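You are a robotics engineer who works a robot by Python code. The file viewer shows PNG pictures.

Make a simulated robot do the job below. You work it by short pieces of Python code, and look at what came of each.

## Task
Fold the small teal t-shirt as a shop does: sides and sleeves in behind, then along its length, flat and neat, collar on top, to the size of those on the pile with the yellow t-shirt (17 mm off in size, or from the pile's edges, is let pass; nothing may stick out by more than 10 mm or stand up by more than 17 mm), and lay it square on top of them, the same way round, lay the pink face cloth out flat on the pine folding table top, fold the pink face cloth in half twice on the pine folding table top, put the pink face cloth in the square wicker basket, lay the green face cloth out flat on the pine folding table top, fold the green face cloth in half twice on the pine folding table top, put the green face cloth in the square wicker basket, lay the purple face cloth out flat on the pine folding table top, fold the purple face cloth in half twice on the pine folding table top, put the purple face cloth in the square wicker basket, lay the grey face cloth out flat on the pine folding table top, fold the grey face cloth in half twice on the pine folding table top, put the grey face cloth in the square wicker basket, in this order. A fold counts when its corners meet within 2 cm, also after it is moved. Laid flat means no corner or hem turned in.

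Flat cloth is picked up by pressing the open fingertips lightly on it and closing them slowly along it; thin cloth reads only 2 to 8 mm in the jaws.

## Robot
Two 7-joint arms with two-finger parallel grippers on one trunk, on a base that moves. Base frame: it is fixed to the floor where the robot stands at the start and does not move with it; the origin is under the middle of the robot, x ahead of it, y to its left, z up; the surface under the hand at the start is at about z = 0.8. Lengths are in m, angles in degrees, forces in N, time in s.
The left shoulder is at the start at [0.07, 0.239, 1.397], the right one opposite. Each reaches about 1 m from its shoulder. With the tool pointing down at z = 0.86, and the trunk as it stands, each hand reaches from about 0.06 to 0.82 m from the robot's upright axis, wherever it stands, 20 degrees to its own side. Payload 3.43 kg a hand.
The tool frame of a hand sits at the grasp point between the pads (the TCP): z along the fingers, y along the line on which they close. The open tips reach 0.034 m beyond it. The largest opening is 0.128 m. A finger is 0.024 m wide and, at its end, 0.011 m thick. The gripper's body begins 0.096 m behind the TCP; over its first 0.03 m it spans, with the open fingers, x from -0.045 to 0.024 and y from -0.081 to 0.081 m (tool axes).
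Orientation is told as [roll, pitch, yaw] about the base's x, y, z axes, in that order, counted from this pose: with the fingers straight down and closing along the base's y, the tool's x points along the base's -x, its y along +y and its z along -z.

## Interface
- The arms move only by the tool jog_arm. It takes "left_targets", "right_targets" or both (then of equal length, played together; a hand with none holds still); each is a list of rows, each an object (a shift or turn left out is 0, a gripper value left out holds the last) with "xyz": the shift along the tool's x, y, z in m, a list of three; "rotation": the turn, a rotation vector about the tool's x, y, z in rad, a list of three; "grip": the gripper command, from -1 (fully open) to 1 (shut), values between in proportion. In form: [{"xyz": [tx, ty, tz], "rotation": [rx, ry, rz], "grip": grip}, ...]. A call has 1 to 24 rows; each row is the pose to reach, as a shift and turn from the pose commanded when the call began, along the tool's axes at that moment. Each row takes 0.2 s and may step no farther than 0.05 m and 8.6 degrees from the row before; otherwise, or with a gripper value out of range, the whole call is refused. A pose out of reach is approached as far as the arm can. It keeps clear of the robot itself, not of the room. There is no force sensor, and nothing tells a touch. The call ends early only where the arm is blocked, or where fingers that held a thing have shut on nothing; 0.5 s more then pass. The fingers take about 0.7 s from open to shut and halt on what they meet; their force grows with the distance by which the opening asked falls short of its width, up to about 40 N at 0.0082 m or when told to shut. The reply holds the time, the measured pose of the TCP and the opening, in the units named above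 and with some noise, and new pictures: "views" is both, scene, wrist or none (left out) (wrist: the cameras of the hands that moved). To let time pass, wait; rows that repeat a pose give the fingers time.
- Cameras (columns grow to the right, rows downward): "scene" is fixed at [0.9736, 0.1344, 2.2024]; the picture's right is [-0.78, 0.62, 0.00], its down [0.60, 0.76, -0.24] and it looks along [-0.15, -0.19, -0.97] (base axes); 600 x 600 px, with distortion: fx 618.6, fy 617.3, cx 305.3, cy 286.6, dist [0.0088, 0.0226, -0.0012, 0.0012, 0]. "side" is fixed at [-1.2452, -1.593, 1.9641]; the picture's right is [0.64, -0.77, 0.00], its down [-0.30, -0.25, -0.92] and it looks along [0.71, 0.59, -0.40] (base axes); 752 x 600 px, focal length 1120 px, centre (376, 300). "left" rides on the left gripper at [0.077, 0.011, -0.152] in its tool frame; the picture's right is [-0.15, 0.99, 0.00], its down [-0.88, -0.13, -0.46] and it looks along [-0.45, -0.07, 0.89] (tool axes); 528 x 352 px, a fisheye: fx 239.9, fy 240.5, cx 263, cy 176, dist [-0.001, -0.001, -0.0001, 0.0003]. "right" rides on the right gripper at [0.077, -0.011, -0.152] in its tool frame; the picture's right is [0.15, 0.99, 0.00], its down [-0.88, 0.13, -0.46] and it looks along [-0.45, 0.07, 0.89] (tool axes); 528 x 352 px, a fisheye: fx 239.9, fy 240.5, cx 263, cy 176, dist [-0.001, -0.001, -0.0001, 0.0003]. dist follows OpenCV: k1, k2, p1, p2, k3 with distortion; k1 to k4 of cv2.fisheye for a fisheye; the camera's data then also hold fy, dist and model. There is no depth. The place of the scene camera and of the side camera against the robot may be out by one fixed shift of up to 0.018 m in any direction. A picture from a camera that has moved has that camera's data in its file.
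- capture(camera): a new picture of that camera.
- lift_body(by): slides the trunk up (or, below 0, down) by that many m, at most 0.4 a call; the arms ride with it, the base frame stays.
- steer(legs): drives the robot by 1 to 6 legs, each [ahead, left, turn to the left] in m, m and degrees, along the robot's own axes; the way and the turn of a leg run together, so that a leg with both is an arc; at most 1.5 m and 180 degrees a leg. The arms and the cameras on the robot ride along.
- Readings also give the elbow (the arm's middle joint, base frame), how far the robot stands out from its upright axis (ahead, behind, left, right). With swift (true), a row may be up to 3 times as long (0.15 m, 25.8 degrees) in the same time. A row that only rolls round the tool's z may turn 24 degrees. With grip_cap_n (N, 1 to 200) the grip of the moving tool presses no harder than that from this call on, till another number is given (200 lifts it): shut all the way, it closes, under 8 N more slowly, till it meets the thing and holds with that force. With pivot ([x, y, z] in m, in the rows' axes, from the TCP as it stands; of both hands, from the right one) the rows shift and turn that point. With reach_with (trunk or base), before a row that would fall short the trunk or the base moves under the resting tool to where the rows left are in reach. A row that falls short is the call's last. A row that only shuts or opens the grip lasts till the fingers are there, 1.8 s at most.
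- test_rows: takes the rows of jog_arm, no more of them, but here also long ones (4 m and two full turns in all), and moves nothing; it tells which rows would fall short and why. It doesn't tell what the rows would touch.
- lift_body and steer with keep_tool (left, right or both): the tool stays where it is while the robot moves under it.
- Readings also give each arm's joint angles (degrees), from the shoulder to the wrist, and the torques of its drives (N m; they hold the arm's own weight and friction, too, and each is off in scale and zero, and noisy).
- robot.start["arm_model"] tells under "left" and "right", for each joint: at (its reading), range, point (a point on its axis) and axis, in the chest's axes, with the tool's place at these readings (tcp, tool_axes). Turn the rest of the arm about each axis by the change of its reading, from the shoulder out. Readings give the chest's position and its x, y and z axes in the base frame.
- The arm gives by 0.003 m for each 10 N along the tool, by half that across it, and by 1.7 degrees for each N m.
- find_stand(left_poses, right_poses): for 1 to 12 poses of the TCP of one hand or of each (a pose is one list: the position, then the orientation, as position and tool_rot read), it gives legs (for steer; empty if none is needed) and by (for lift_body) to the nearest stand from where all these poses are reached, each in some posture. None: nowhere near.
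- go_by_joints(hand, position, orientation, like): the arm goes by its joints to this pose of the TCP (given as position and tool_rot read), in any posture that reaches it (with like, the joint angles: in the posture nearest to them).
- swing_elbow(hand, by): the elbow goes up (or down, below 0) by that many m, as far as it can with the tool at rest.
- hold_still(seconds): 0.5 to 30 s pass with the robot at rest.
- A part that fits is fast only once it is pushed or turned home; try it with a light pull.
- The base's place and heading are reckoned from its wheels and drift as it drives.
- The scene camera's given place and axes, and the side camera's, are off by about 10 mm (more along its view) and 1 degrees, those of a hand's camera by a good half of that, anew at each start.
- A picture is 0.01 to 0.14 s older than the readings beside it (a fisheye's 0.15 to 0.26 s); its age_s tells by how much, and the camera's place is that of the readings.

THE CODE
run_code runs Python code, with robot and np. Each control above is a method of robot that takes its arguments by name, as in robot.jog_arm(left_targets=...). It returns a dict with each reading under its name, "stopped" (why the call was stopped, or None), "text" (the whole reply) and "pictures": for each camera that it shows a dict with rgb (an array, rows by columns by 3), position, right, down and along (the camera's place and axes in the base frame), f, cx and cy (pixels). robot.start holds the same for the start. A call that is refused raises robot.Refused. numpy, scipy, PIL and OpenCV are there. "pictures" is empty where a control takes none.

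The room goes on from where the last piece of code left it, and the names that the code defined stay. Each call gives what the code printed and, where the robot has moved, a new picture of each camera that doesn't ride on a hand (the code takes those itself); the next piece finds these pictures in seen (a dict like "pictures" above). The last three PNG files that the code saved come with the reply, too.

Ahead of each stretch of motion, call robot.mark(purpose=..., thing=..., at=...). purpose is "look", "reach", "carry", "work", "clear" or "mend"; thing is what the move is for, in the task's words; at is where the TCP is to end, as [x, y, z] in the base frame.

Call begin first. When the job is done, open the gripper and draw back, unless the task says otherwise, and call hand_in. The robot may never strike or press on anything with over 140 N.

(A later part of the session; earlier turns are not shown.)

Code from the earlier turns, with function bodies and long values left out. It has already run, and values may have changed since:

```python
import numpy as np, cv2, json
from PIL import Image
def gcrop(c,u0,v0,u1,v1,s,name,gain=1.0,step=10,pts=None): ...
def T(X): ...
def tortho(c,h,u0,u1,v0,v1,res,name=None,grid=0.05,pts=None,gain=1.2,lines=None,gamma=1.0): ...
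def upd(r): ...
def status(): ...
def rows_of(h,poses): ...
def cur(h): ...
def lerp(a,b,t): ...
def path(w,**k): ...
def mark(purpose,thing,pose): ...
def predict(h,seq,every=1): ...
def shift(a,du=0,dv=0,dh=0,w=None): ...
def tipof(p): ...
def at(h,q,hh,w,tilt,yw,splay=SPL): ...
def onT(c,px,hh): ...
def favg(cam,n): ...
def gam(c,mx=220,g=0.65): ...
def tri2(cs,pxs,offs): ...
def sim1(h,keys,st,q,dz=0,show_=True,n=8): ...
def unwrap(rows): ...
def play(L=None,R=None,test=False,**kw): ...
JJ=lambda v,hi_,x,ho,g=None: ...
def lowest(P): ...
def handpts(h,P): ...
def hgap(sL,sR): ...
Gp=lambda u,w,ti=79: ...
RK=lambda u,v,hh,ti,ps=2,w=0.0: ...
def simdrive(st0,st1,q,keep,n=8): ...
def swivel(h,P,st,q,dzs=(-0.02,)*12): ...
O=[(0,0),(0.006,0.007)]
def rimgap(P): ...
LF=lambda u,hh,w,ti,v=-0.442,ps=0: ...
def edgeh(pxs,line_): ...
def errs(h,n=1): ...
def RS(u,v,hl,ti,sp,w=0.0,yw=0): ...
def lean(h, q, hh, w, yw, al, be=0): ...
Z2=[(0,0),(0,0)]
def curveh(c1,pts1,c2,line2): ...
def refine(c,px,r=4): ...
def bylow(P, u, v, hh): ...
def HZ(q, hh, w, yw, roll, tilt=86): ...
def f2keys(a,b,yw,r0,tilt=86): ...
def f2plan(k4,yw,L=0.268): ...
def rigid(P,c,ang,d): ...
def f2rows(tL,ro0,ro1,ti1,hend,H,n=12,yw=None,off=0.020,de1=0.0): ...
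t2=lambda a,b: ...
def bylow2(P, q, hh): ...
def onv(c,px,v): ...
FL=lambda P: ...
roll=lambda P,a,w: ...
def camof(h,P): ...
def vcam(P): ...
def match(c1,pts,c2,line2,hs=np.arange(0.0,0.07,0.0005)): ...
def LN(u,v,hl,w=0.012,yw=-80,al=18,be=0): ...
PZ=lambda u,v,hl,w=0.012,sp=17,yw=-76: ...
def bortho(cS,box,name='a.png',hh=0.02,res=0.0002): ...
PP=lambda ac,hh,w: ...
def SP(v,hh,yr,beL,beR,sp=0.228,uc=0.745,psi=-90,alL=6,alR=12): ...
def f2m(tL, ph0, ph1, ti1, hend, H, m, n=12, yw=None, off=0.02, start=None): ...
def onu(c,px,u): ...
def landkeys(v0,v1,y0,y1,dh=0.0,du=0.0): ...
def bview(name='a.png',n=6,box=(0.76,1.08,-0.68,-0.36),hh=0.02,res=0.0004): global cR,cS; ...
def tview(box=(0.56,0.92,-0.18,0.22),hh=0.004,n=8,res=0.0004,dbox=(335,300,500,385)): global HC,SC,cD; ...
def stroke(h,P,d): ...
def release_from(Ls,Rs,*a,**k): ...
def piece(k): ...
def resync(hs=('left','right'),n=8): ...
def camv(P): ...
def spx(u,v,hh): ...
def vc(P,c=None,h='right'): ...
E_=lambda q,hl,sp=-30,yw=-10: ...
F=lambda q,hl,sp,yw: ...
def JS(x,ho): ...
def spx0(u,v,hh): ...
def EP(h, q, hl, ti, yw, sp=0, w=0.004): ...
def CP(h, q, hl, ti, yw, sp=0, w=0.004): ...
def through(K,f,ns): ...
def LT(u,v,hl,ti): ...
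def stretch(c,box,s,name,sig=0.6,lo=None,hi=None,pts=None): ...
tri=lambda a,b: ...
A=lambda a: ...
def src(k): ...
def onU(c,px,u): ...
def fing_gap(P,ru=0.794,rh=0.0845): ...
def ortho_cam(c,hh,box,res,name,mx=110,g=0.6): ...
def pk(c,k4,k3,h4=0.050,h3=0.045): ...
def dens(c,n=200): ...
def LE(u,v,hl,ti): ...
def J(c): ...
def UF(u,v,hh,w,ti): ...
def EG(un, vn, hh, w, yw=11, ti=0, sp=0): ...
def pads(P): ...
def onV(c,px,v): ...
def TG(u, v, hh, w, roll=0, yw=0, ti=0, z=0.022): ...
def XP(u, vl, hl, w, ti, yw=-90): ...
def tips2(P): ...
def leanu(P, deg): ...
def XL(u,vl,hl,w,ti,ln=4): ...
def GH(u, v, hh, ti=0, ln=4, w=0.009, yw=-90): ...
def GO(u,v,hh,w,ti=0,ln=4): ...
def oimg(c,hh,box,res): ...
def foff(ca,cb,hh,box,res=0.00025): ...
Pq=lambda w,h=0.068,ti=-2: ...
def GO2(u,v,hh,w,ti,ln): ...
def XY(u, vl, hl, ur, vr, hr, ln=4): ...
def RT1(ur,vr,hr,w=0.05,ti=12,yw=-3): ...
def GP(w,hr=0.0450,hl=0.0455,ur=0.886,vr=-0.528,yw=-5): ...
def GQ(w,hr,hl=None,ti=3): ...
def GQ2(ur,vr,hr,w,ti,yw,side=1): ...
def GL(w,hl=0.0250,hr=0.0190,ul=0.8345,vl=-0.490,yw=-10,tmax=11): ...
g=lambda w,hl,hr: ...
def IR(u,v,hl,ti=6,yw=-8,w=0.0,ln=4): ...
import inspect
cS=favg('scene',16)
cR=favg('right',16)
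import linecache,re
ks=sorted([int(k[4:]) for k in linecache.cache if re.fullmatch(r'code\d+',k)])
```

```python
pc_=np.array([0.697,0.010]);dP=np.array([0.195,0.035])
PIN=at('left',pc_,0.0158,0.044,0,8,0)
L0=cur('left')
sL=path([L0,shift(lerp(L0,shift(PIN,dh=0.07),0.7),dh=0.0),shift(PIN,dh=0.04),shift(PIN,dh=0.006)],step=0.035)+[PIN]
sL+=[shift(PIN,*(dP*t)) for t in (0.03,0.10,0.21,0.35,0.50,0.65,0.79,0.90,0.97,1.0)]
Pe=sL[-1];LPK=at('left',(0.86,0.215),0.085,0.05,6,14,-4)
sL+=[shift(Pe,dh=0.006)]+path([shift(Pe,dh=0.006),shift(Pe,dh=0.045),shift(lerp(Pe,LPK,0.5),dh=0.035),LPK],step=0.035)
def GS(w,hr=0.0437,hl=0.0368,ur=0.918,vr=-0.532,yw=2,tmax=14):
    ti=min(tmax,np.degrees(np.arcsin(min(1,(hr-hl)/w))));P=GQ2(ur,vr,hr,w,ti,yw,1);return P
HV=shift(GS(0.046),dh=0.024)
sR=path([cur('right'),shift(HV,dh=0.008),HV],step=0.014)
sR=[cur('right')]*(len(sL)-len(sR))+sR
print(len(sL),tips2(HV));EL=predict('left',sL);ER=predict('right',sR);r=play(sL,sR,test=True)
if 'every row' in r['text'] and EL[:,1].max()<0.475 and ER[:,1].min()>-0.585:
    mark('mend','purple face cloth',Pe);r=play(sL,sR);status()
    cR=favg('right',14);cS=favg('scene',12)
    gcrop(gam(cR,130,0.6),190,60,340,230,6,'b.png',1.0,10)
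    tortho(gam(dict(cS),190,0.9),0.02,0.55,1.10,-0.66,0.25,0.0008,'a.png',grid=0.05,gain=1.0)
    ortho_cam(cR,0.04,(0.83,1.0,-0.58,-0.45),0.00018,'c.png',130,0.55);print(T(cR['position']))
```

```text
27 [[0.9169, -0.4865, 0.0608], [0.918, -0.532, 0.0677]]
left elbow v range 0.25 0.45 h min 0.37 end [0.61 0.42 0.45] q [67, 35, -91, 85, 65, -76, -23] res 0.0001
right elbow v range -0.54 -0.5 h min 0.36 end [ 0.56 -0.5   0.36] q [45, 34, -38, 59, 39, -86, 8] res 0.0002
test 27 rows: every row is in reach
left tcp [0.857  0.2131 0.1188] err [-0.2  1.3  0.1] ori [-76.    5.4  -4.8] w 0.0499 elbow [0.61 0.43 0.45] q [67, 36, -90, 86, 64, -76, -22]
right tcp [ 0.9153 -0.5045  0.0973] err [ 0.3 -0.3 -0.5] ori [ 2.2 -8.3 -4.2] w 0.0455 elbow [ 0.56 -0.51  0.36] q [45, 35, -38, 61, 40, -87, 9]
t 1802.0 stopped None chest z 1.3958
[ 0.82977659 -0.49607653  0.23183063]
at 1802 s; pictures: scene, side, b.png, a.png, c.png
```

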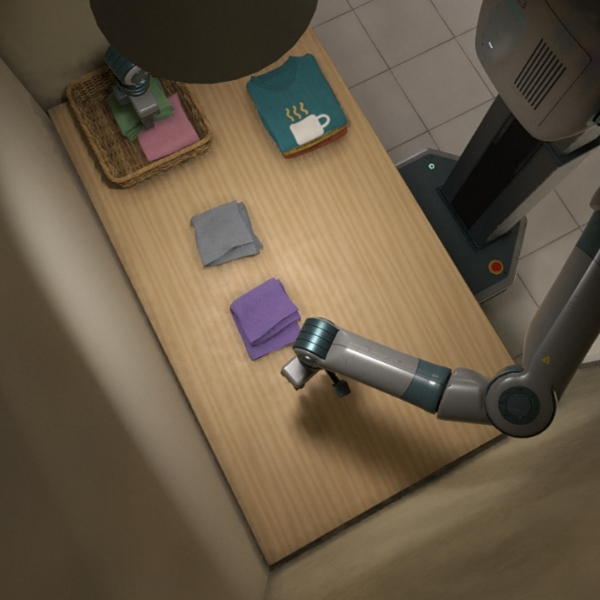

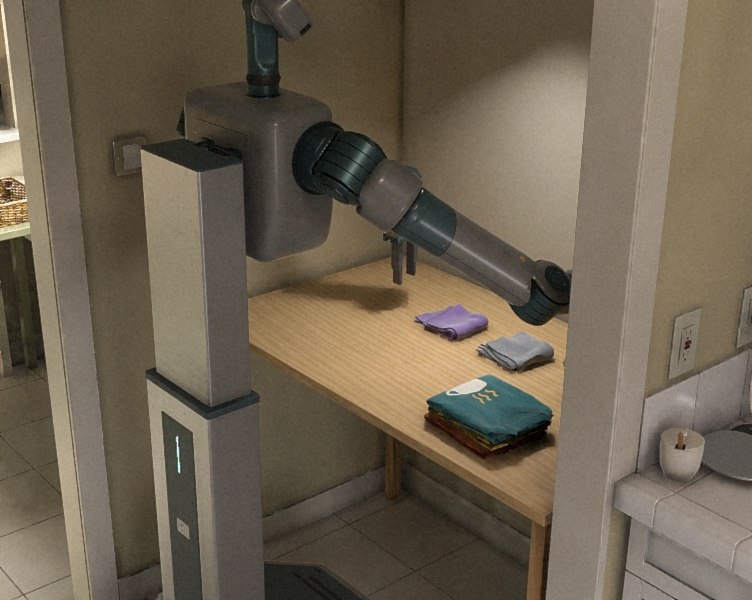

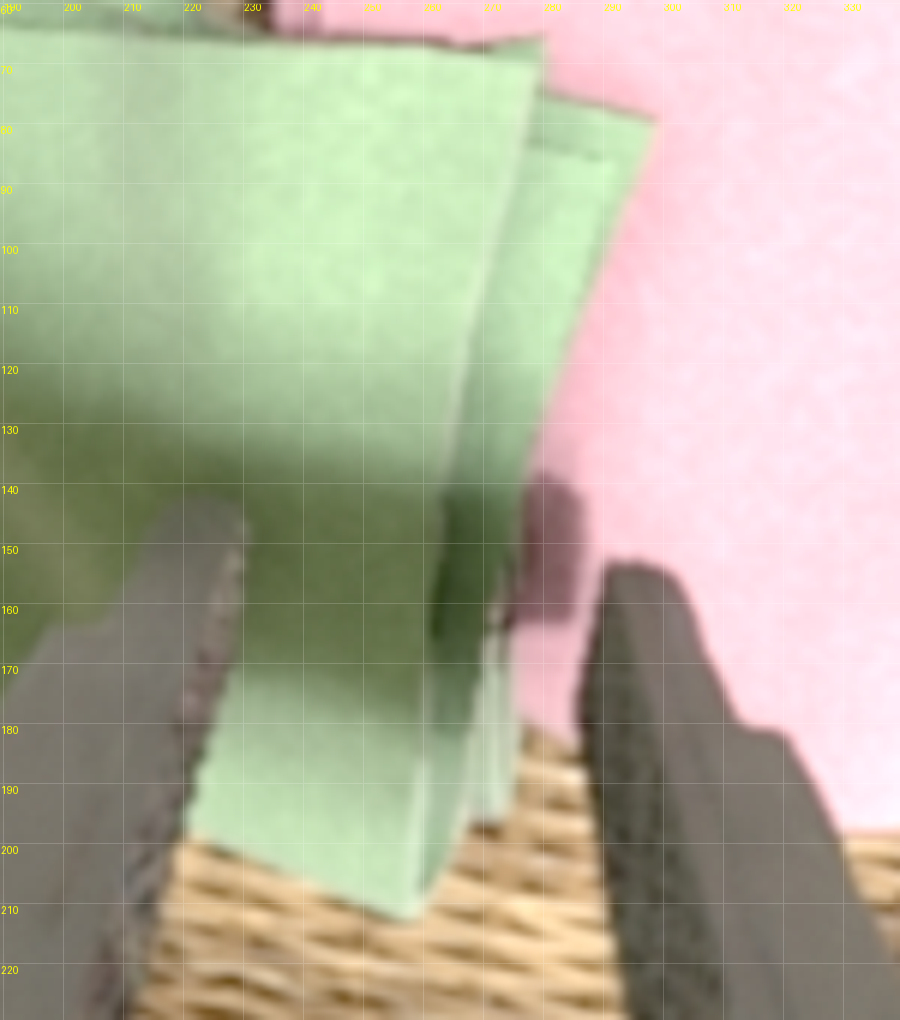

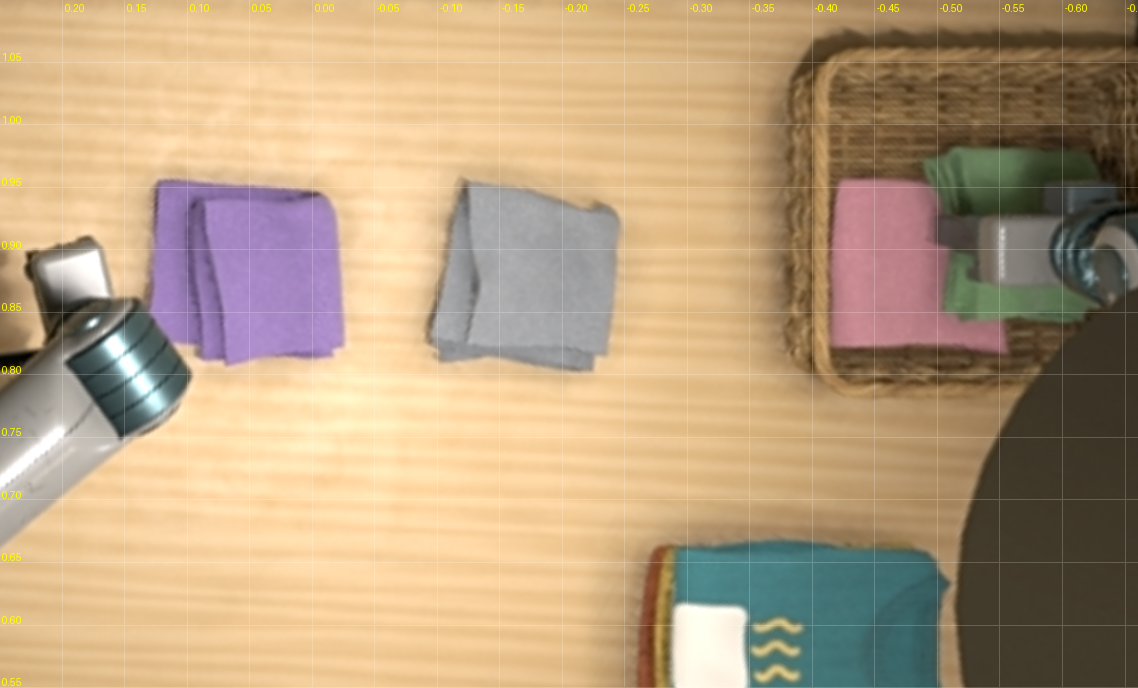

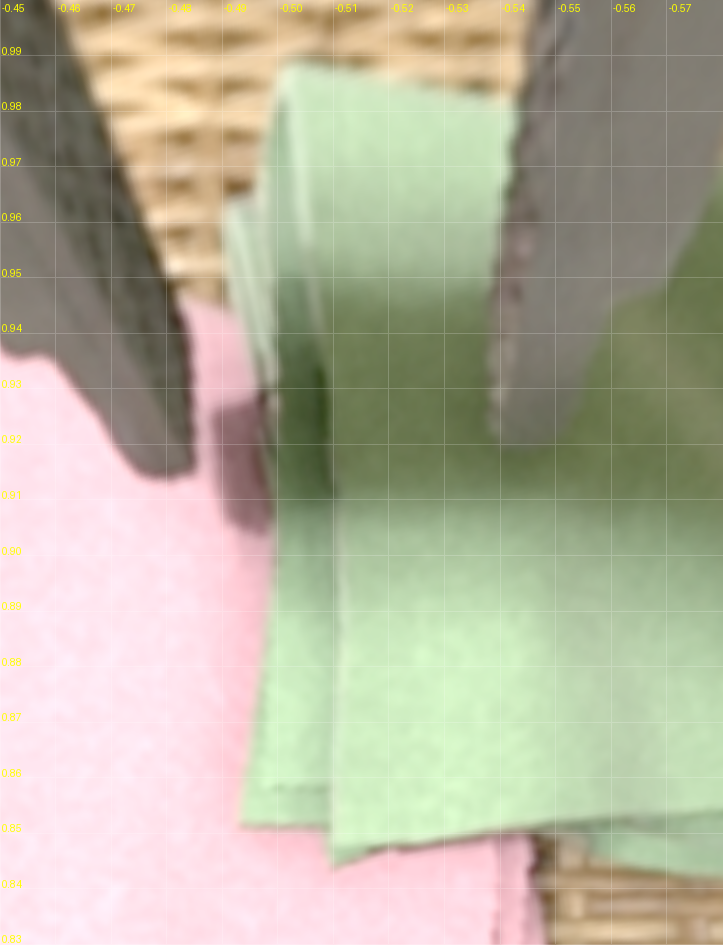

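```python
G_=lambda w:GS(w,hr=0.0437,hl=0.0378,vr=-0.5305,tmax=13)
A0=G_(0.042);Pl=G_(0.006)
seq=[shift(A0,dh=0.011),A0]+[G_(w_) for w_ in (0.036,0.031,0.026,0.021,0.016)]+[(G_(0.010)[0],Pl[1],0.0),(Pl[0],Pl[1],0.0),(Pl[0],Pl[1],0.0)]
for P in seq[:7]: print(tips2(P),round(P[2],4))
predict('right',seq)
mark('mend','green face cloth',Pl);r=play(None,seq,grip_cap_n=20);status()
cR=favg('right',10);gcrop(gam(cR,110,0.55),190,60,340,230,6,'b.png',step=0)
cS=favg('scene',10);tortho(gam(dict(cS),150,0.8),0.035,0.79,1.0,-0.64,-0.40,0.00026,'a.png',grid=0.01,gain=1.0)
```

```text
[[0.917, -0.4889, 0.0488], [0.918, -0.5305, 0.0547]] 0.042
[[0.917, -0.4889, 0.0378], [0.918, -0.5305, 0.0437]] 0.042
[[0.9172, -0.495, 0.0378], [0.918, -0.5305, 0.0437]] 0.036
[[0.9173, -0.5001, 0.0378], [0.918, -0.5305, 0.0437]] 0.031
[[0.9175, -0.5052, 0.0379], [0.918, -0.5305, 0.0437]] 0.026
[[0.9177, -0.51, 0.039], [0.918, -0.5305, 0.0437]] 0.021
[[0.9177, -0.5149, 0.0401], [0.918, -0.5305, 0.0437]] 0.016
right elbow v range -0.5 -0.49 h min 0.35 end [ 0.56 -0.49  0.35] q [45, 33, -40, 56, 35, -83, 9] res 0.0002
left tcp [0.8569 0.2131 0.1187] err [-0.3  1.2 -0. ] ori [-76.    5.4  -4.8] w 0.0499 elbow [0.61 0.43 0.45] q [67, 36, -90, 86, 64, -76, -22]
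right tcp [ 0.9155 -0.5204  0.0759] err [ 0.2 -0.4 -0.2] ori [  2.  -12.7  -4.3] w 0.0075 elbow [ 0.56 -0.5   0.35] q [45, 34, -40, 58, 36, -84, 9]
t 1804.1 stopped None chest z 1.3958
at 1804 s; pictures: scene, side, b.png, a.png
```

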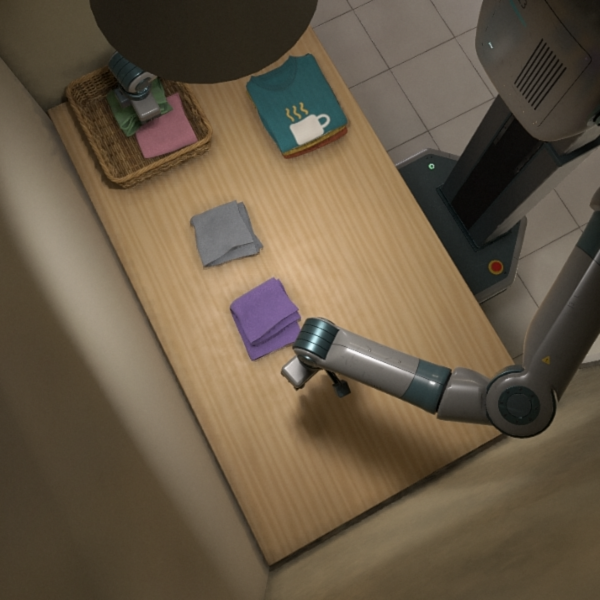

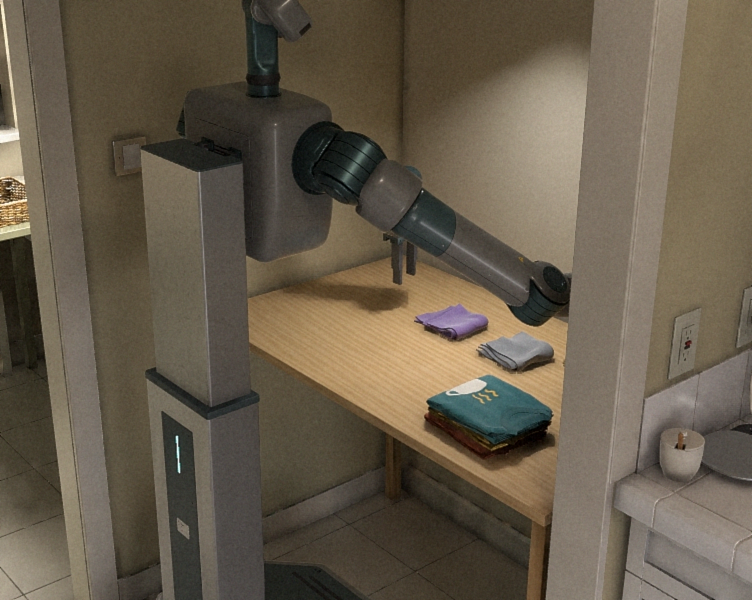

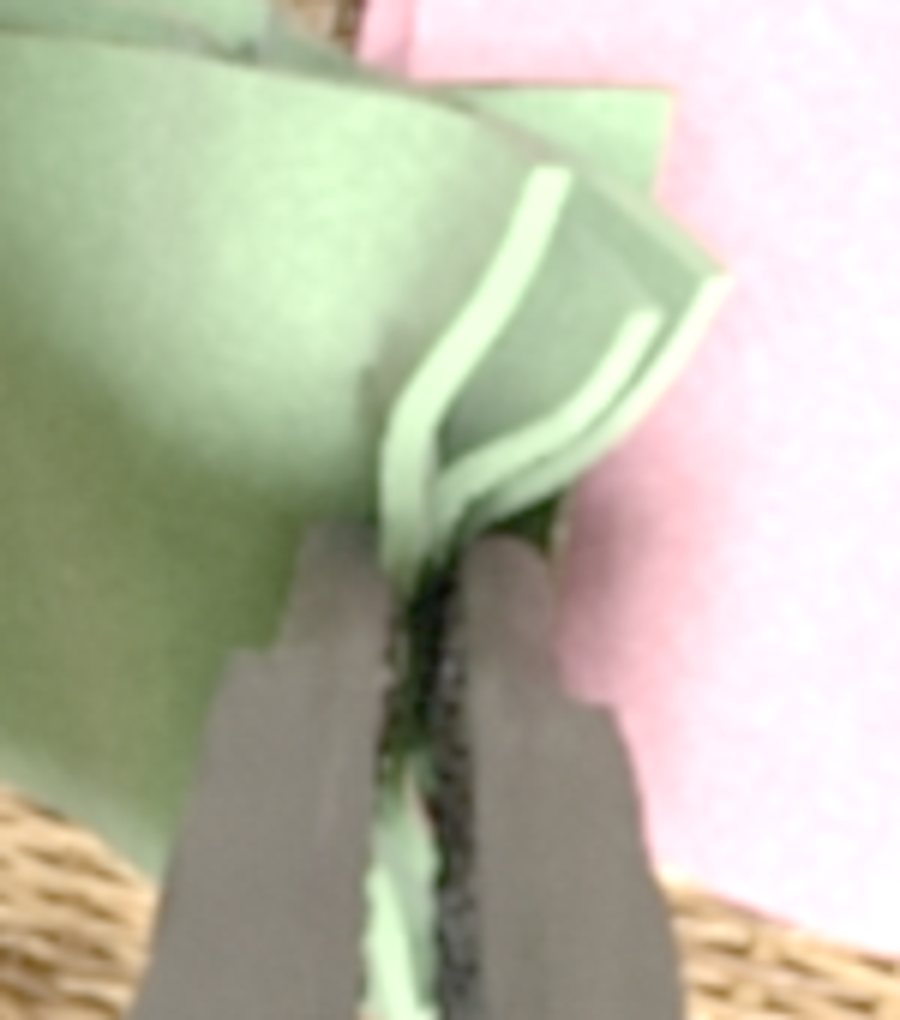

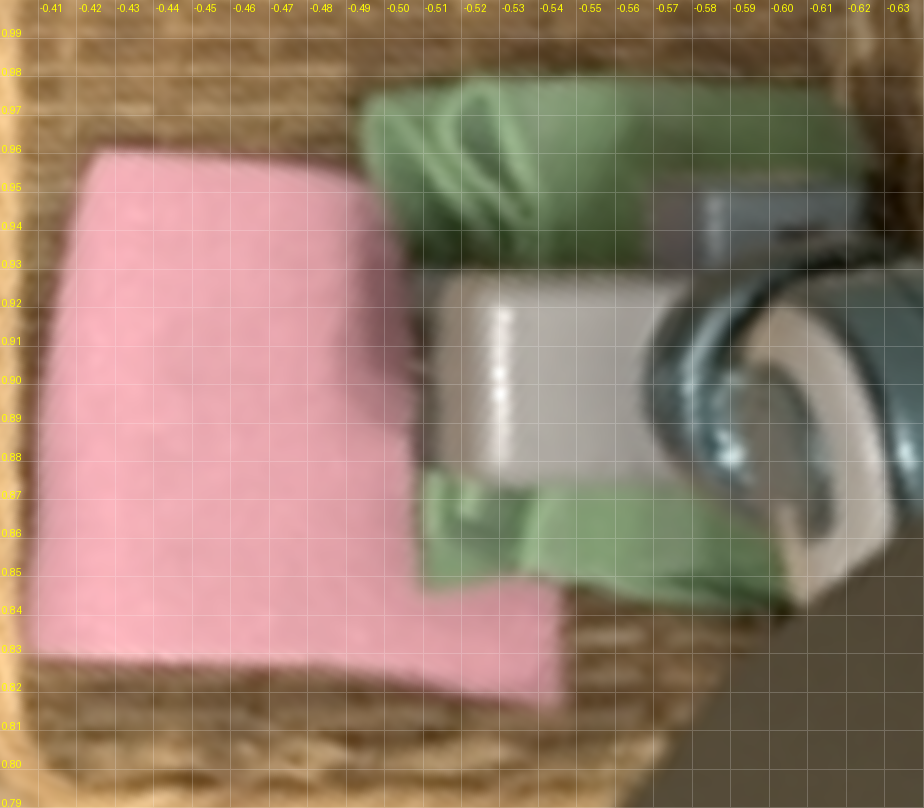

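```python
P0=cur('right');t0=tipof(P0);print(t0)
seq=[GH(t0[0],t0[1]+dv,t0[2]+dh,ti,4,yw=-88) for dv,dh,ti in((0,0.004,13),(0,0.013,12),(-0.002,0.026,11),(-0.004,0.036,10))]
predict('right',seq)
r=play(None,seq,grip_cap_n=20);status()
cR=favg('right',10);gcrop(gam(cR,130,0.55),160,40,360,250,5,'b.png',step=0)
cS=favg('scene',10);tortho(gam(dict(cS),150,0.8),0.035,0.79,1.0,-0.64,-0.40,0.00026,'a.png',grid=0.01,gain=1.0)
```

```text
[ 0.91790202 -0.52762133  0.04307485]
right elbow v range -0.51 -0.5 h min 0.36 end [ 0.56 -0.51  0.37] q [46, 35, -38, 60, 39, -87, 7] res 0.0002
left tcp [0.8569 0.2129 0.1189] err [-0.2  1.1  0.2] ori [-76.    5.4  -4.8] w 0.0499 elbow [0.61 0.43 0.45] q [67, 36, -90, 86, 64, -76, -22]
right tcp [ 0.9157 -0.5261  0.1121] err [ 0.3 -0.4 -0.4] ori [  1.9 -10.   -4.5] w 0.0072 elbow [ 0.56 -0.52  0.37] q [46, 37, -39, 62, 40, -87, 9]
t 1805.4 stopped None chest z 1.3956
at 1805 s; pictures: scene, side, b.png, a.png
```

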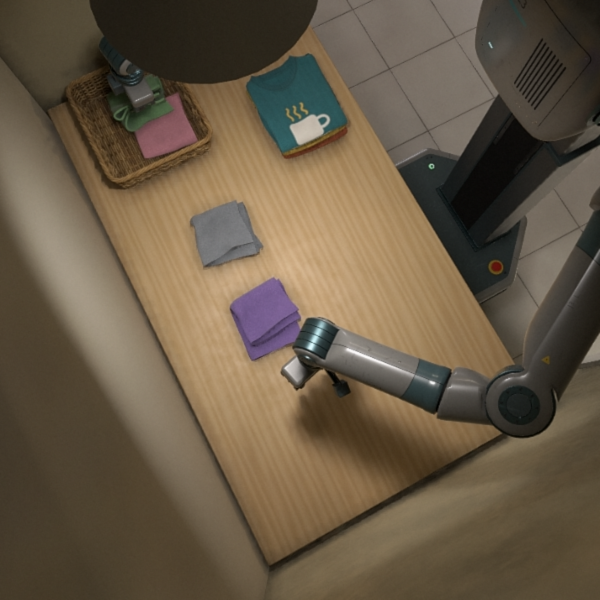

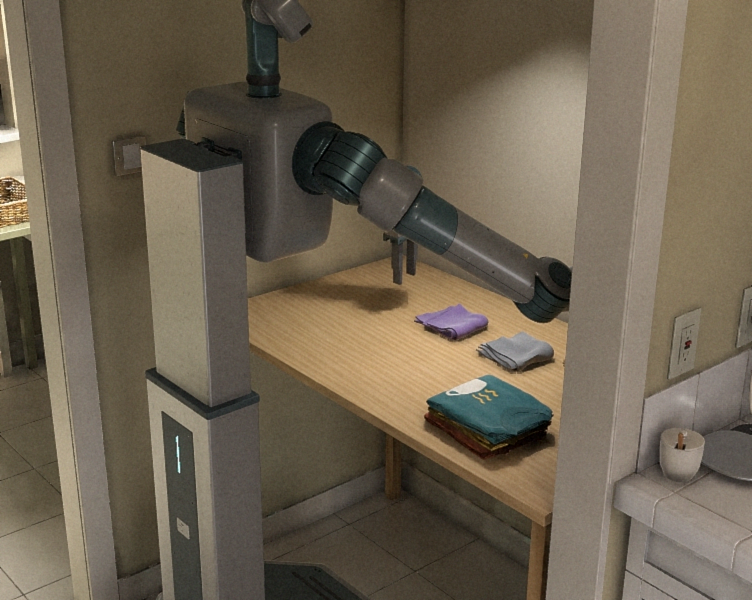

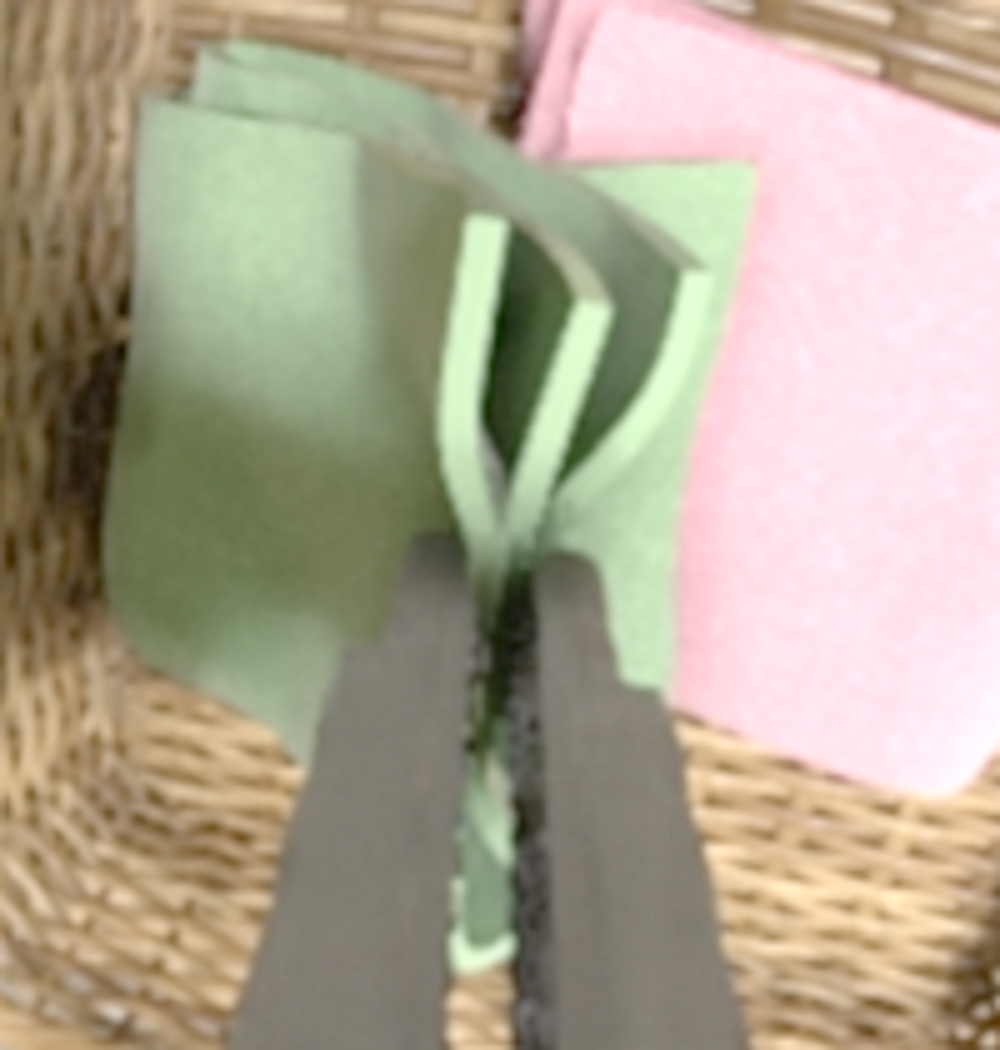

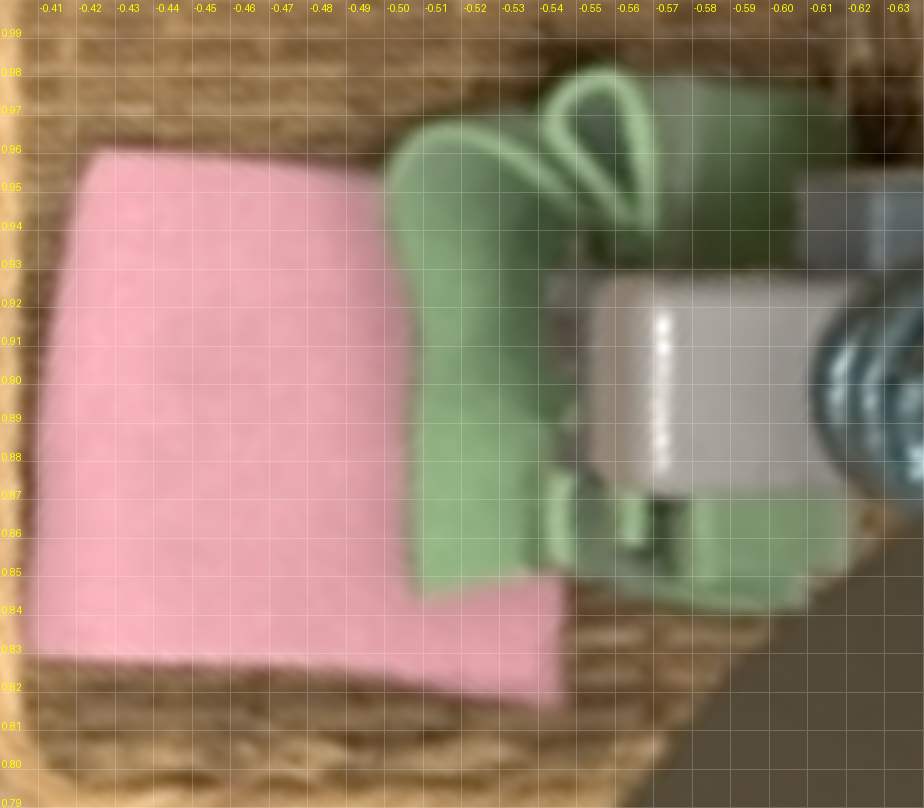

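```python
WPS=[(0.918,-0.540,0.098,10,4),(0.918,-0.553,0.122,10,5),(0.918,-0.567,0.148,10,6),(0.918,-0.575,0.176,10,8),(0.918,-0.574,0.206,10,10),(0.916,-0.560,0.238,9,12),(0.910,-0.530,0.264,7,14),(0.898,-0.487,0.277,4,15),(0.880,-0.441,0.280,1,16),(0.857,-0.397,0.279,-2,16),(0.830,-0.356,0.275,-5,16),(0.802,-0.316,0.269,-8,16),(0.775,-0.276,0.261,-10,15),(0.750,-0.235,0.251,-12,14),(0.729,-0.192,0.239,-13,13),(0.712,-0.148,0.226,-14,11),(0.700,-0.103,0.212,-14,9),(0.693,-0.060,0.198,-14,7),(0.690,-0.023,0.186,-14,6),(0.690,0.000,0.178,-14,5),(0.690,0.008,0.175,-14,5)]
sR=[GH(u,v,h,ti,ln,yw=-88-2*min(1,i/8)) for i,(u,v,h,ti,ln) in enumerate(WPS)]
for k in(6,10,15): predict('right',sR[:k])
E=predict('right',sR);g=hgap([cur('left')]*len(sR),sR).min();print(g,min(np.array([T(x) for x in handpts('right',P)])[:,1].min() for P in sR));rr=play(None,sR,test=True)
if 'every row' in rr['text'] and g>0.035 and E[:,2].min()>0.195 and E[:,1].min()>-0.595:
    mark('mend','green face cloth',sR[-1]);r=play(None,sR,grip_cap_n=25);status()
    cR=favg('right',6);Image.fromarray(gam(cR,230,0.7)['rgb']).resize((1056,704),Image.BICUBIC).save('h.png')
    cS=favg('scene',16);tortho(gam(dict(cS),150,0.8),0.025,0.79,0.99,-0.62,-0.38,0.00026,'b.png',grid=0.01,gain=1.0)
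    cD=favg('side',10);gcrop(gam(cD,200,0.8),350,240,470,380,7,'d.png',1.0,10)
```

```text
right elbow v range -0.58 -0.52 h min 0.38 end [ 0.54 -0.58  0.42] q [49, 46, -33, 79, 45, -98, 13] res 0.0
right elbow v range -0.58 -0.52 h min 0.38 end [ 0.53 -0.56  0.38] q [43, 43, -27, 106, 53, -106, 33] res 0.0
right elbow v range -0.58 -0.48 h min 0.29 end [ 0.51 -0.48  0.29] q [33, 30, -32, 128, 51, -112, 57] res 0.0
right elbow v range -0.58 -0.31 h min 0.25 end [ 0.54 -0.31  0.25] q [34, 8, -49, 115, 39, -112, 67] res 0.0001
0.136 -0.6327051112377118
test 21 rows: every row is in reach
left tcp [0.8569 0.2141 0.1184] err [-0.2  2.3 -0.3] ori [-76.    5.4  -4.8] w 0.0499 elbow [0.61 0.43 0.45] q [67, 36, -90, 86, 64, -76, -22]
right tcp [ 0.6875 -0.0007  0.2078] err [ 0.3 -0.4 -0.1] ori [-0.2 13.8 -5. ] w 0.0067 elbow [ 0.59 -0.37  0.32] q [46, 16, -65, 116, 50, -100, 81]
t 1810.6 stopped None chest z 1.3961
at 1811 s; pictures: scene, side, h.png, b.png, d.png
```

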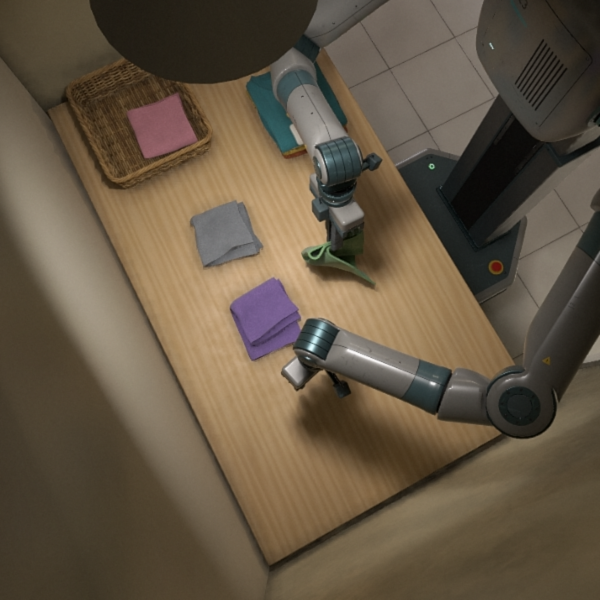

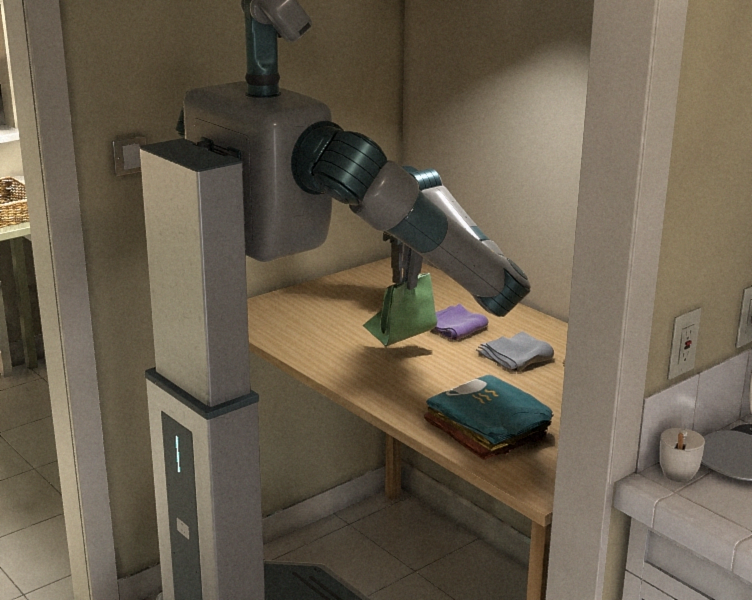

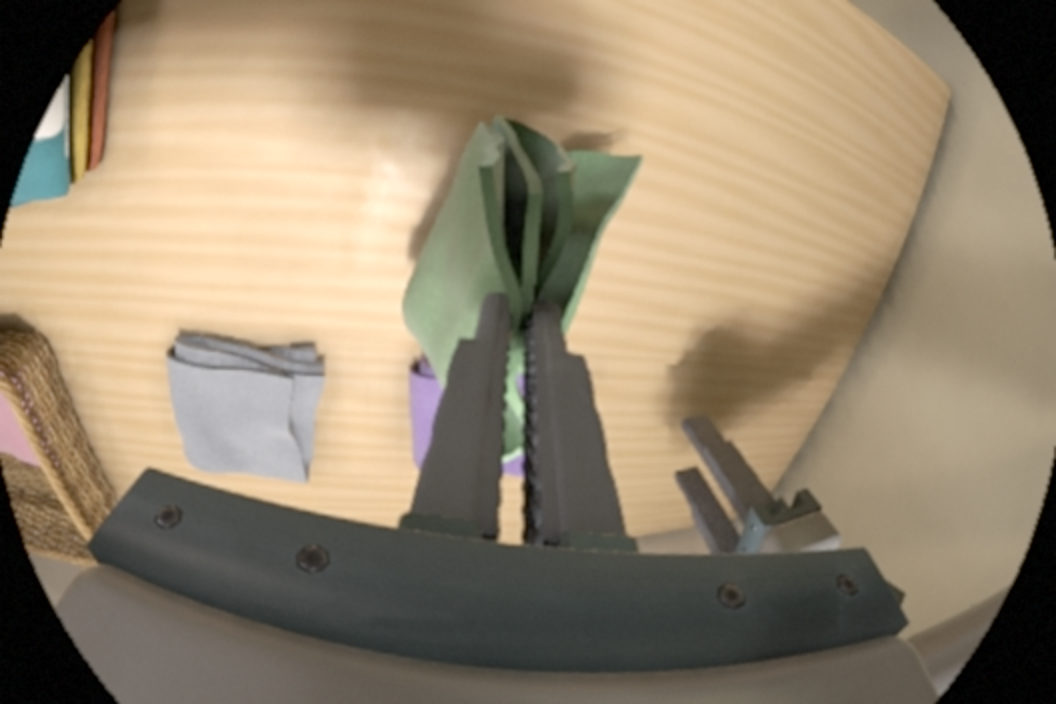

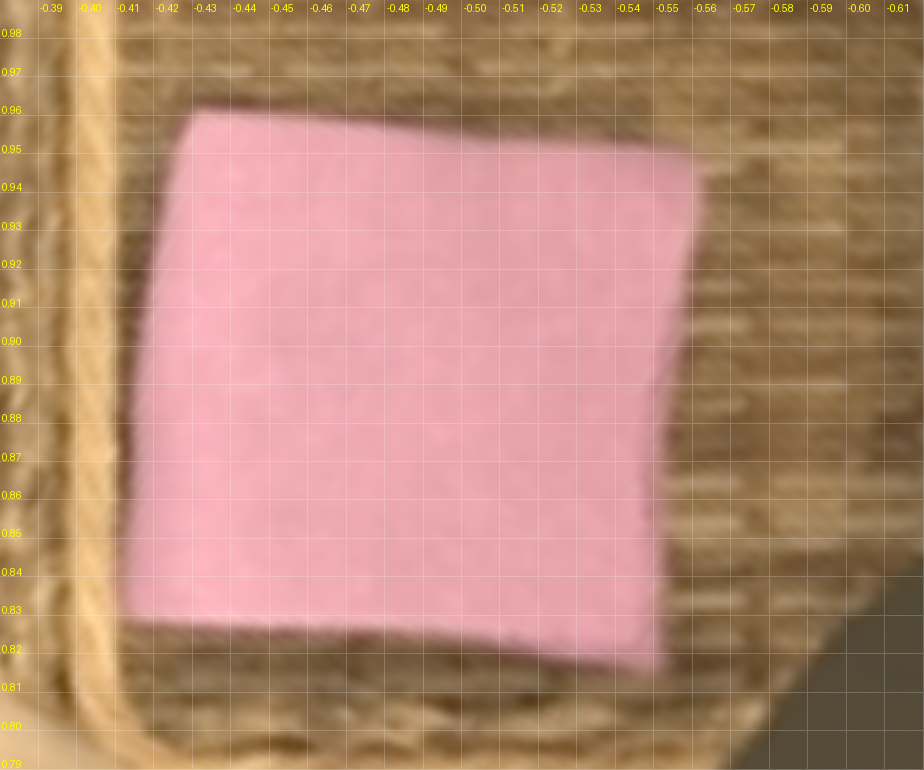

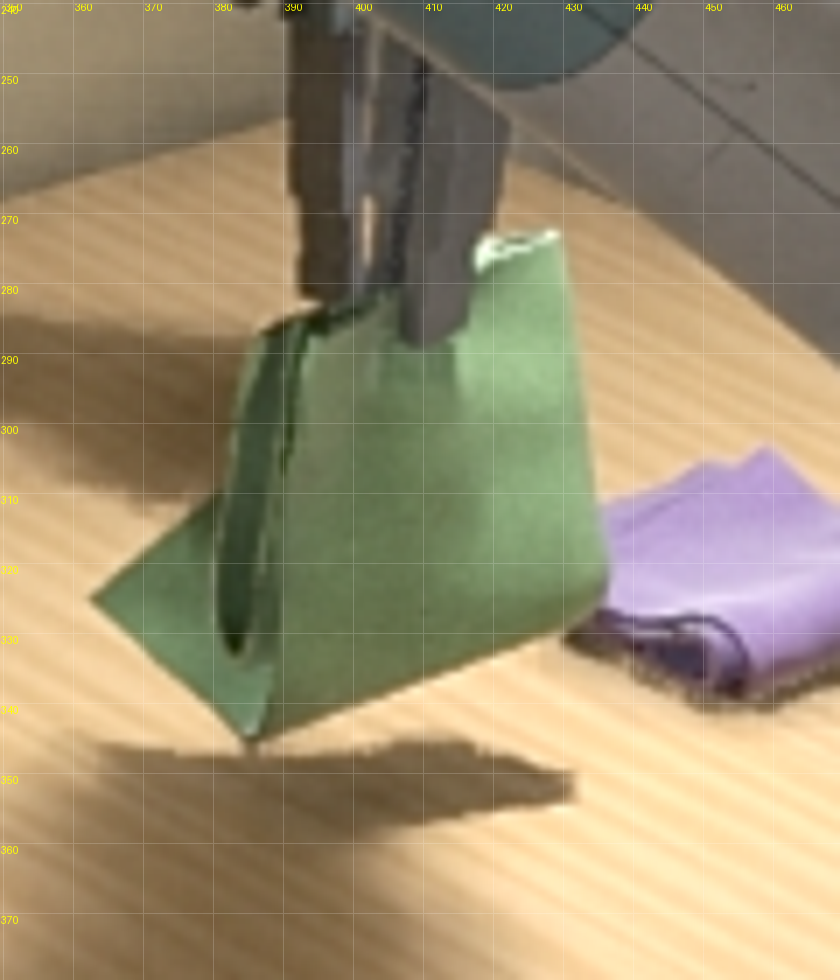

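```python
print(tipof(cur('right')))
print('k1',tri2([cR,cD],[(320,78),(362.5,325)],Z2))
print('outer bottom near',tri2([cR,cD],[(243,64),(386,345)],Z2))
print('bottom far',tri2([cR,cD],[(204,155),(436,325)],Z2))
print('k4',tri2([cR,cD],[(243,83),(393,287)],Z2),'k2',tri2([cR,cD],[(283,86),(386,287)],Z2))
```

```text
[0.69  0.008 0.175]
k1 (array([0.6315, 0.1053, 0.0536]), [0.0003, 0.0003])
outer bottom near (array([0.6296, 0.01  , 0.0355]), [0.0037, 0.0037])
bottom far (array([ 0.7451, -0.0316,  0.0685]), [0.0008, 0.0008])
k4 (array([ 0.6252, -0.016 ,  0.1936]), [0.0023, 0.0023]) k2 (array([0.6264, 0.0118, 0.1842]), [0.0012, 0.0012])
at 1811 s; pictures: none, as the robot has not moved
```

```python
LA=[(0.010,0.163,-12),(0.014,0.143,-9),(0.023,0.121,-5),(0.038,0.099,-1),(0.056,0.077,3),(0.074,0.056,7),(0.088,0.038,10),(0.096,0.026,12),(0.098,0.021,12)]
sR=[GH(0.690,v,h,ti,4) for v,h,ti in LA]
g=lambda w,vr,hr,ti:GQ2(0.690,vr,hr,w,ti,0,1)
sR+=[g(0.018,0.0945,0.022,11),g(0.028,0.0945,0.022,9),g(0.040,0.0945,0.023,7),g(0.050,0.0945,0.026,6),g(0.052,0.0945,0.038,6),g(0.052,0.0945,0.052,6)]
E=predict('right',sR);gp=hgap([cur('left')]*len(sR),sR).min();print(gp);rr=play(None,sR,test=True)
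if 'every row' in rr['text'] and gp>0.03 and E[:,2].min()>0.195:
    mark('mend','green face cloth',sR[8]);r=play(None,sR,grip_cap_n=25);r=robot.hold_still(seconds=0.6);upd(r);status()
    cR=favg('right',8);gcrop(gam(cR,200,0.7),130,50,360,260,4,'b.png',step=10)
    cS=favg('scene',12);tortho(gam(dict(cS),200,0.85),0.012,0.58,0.80,-0.08,0.18,0.0003,'a.png',grid=0.01,gain=1.0)
    cD=favg('side',10);gcrop(gam(cD,200,0.8),330,295,450,375,8,'d.png',1.0,10)
```

```text
right elbow v range -0.36 -0.17 h min 0.31 end [ 0.59 -0.18  0.32] q [47, -9, -80, 76, 40, -99, 80] res 0.0002
0.042
test 15 rows: every row is in reach
left tcp [0.8569 0.2142 0.1184] err [-0.3  2.4 -0.3] ori [-76.    5.4  -4.8] w 0.0499 elbow [0.61 0.43 0.45] q [67, 36, -90, 86, 64, -76, -22]
right tcp [0.6887 0.1235 0.083 ] err [ 0.9 -0.4 -0. ] ori [-0.  -6.  -3.9] w 0.0528 elbow [ 0.59 -0.18  0.31] q [46, -9, -79, 77, 39, -100, 80]
t 1815.0 stopped None chest z 1.3968
at 1815 s; pictures: scene, side, b.png, a.png, d.png
```

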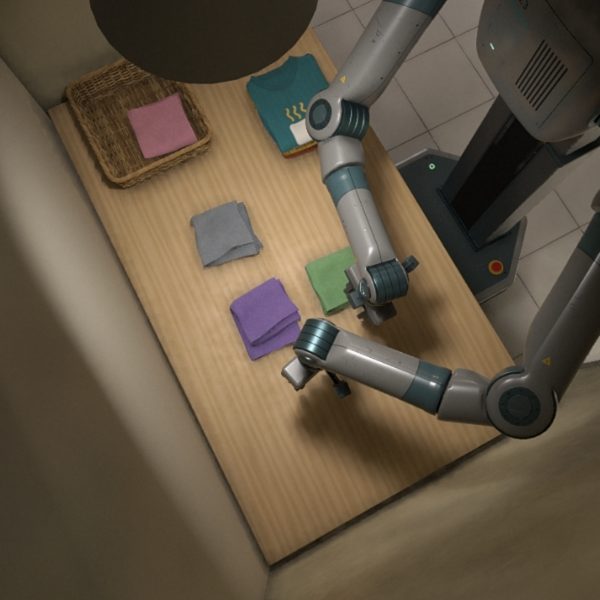

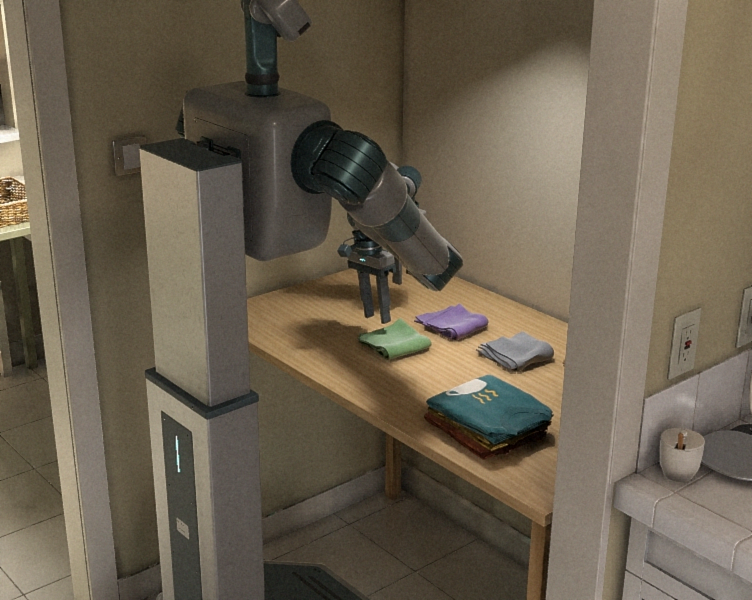

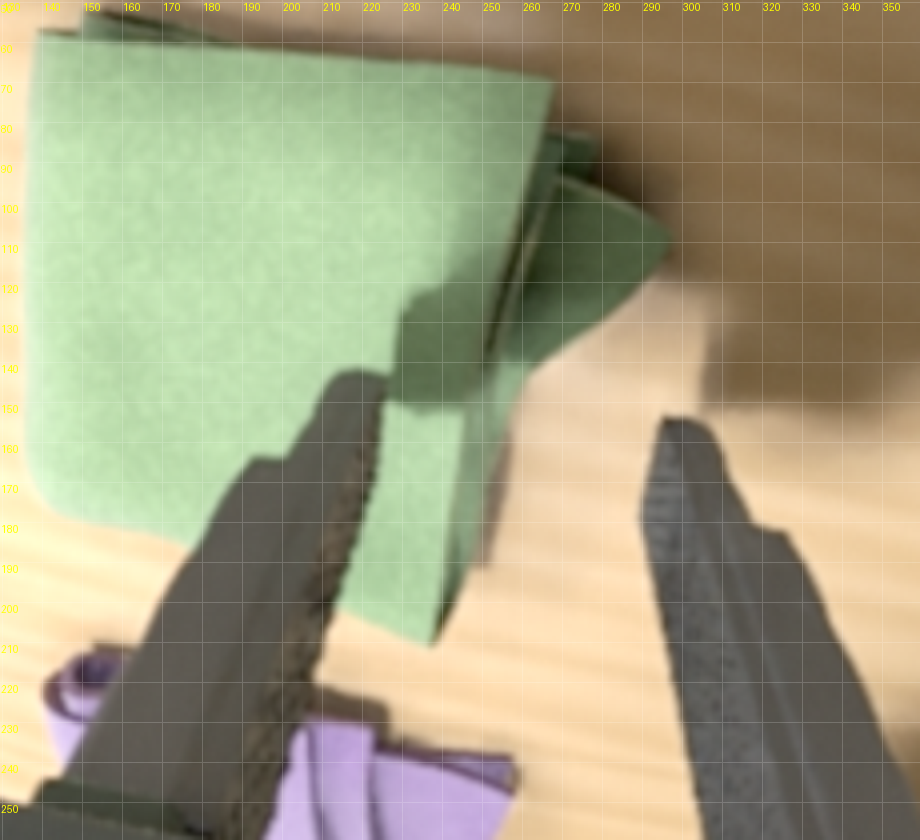

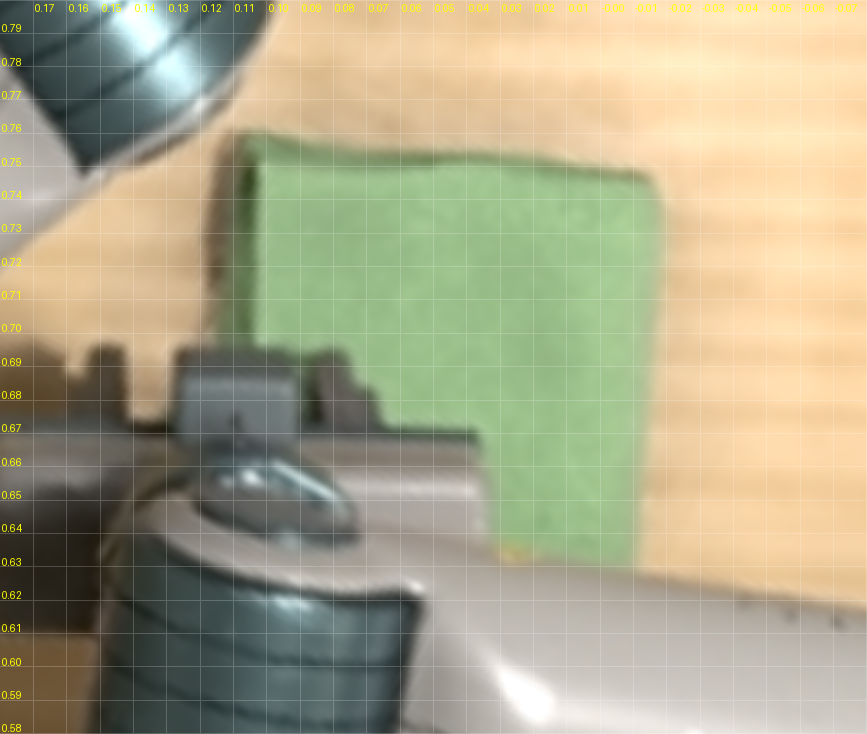

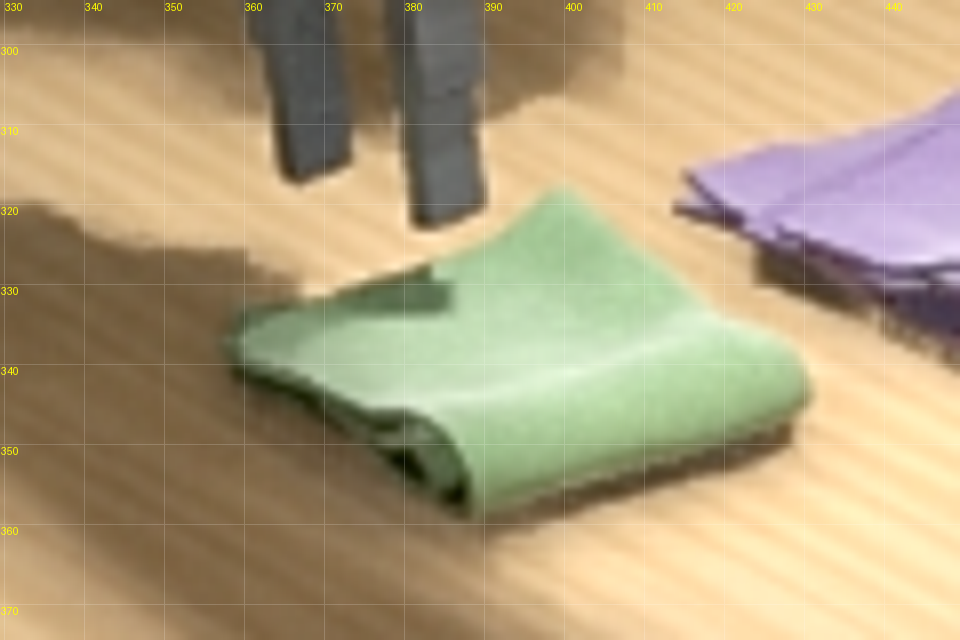

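```python
print('upper crease top',tri2([cR,cD],[(237,210.5),(399,318)],Z2))
print('k4',tri2([cR,cD],[(266,69),(358.5,334.5)],Z2))
print('k4 hem mid',tri2([cR,cS],[(243.5,175),spx(0.715,0.1035,0.012)],O))
for nm,px in(('k3 hem',(250,175)),('k2 hem',(253,170)),('low crease',(250,191))): print(nm,[onT(cR,px,h_).round(4) for h_ in(0.005,0.012,0.02)])
gcrop(gam(cR,170,0.8),215,130,285,220,11,'b.png',step=10)
gcrop(gam(cS,200,0.8),322,285,372,325,20,'a.png',step=10)
cL=favg('left',8);Image.fromarray(gam(cL,200,0.7)['rgb']).resize((1056,704),Image.BICUBIC).save('h.png')
```

```text
upper crease top (array([0.7511, 0.1067, 0.039 ]), [0.0015, 0.0015])
k4 (array([0.6225, 0.1122, 0.0283]), [0.0013, 0.0013])
k4 hem mid (array([0.7177, 0.1066, 0.03  ]), [0.0006, 0.0006])
k3 hem [array([0.7313, 0.1111, 0.005 ]), array([0.7271, 0.1117, 0.012 ]), array([0.7223, 0.1123, 0.02  ])]
k2 hem [array([0.7248, 0.1134, 0.005 ]), array([0.7208, 0.1139, 0.012 ]), array([0.7163, 0.1145, 0.02  ])]
low crease [array([0.7511, 0.1135, 0.005 ]), array([0.7462, 0.114 , 0.012 ]), array([0.7407, 0.1146, 0.02  ])]
at 1815 s; pictures: b.png, a.png, h.png
```

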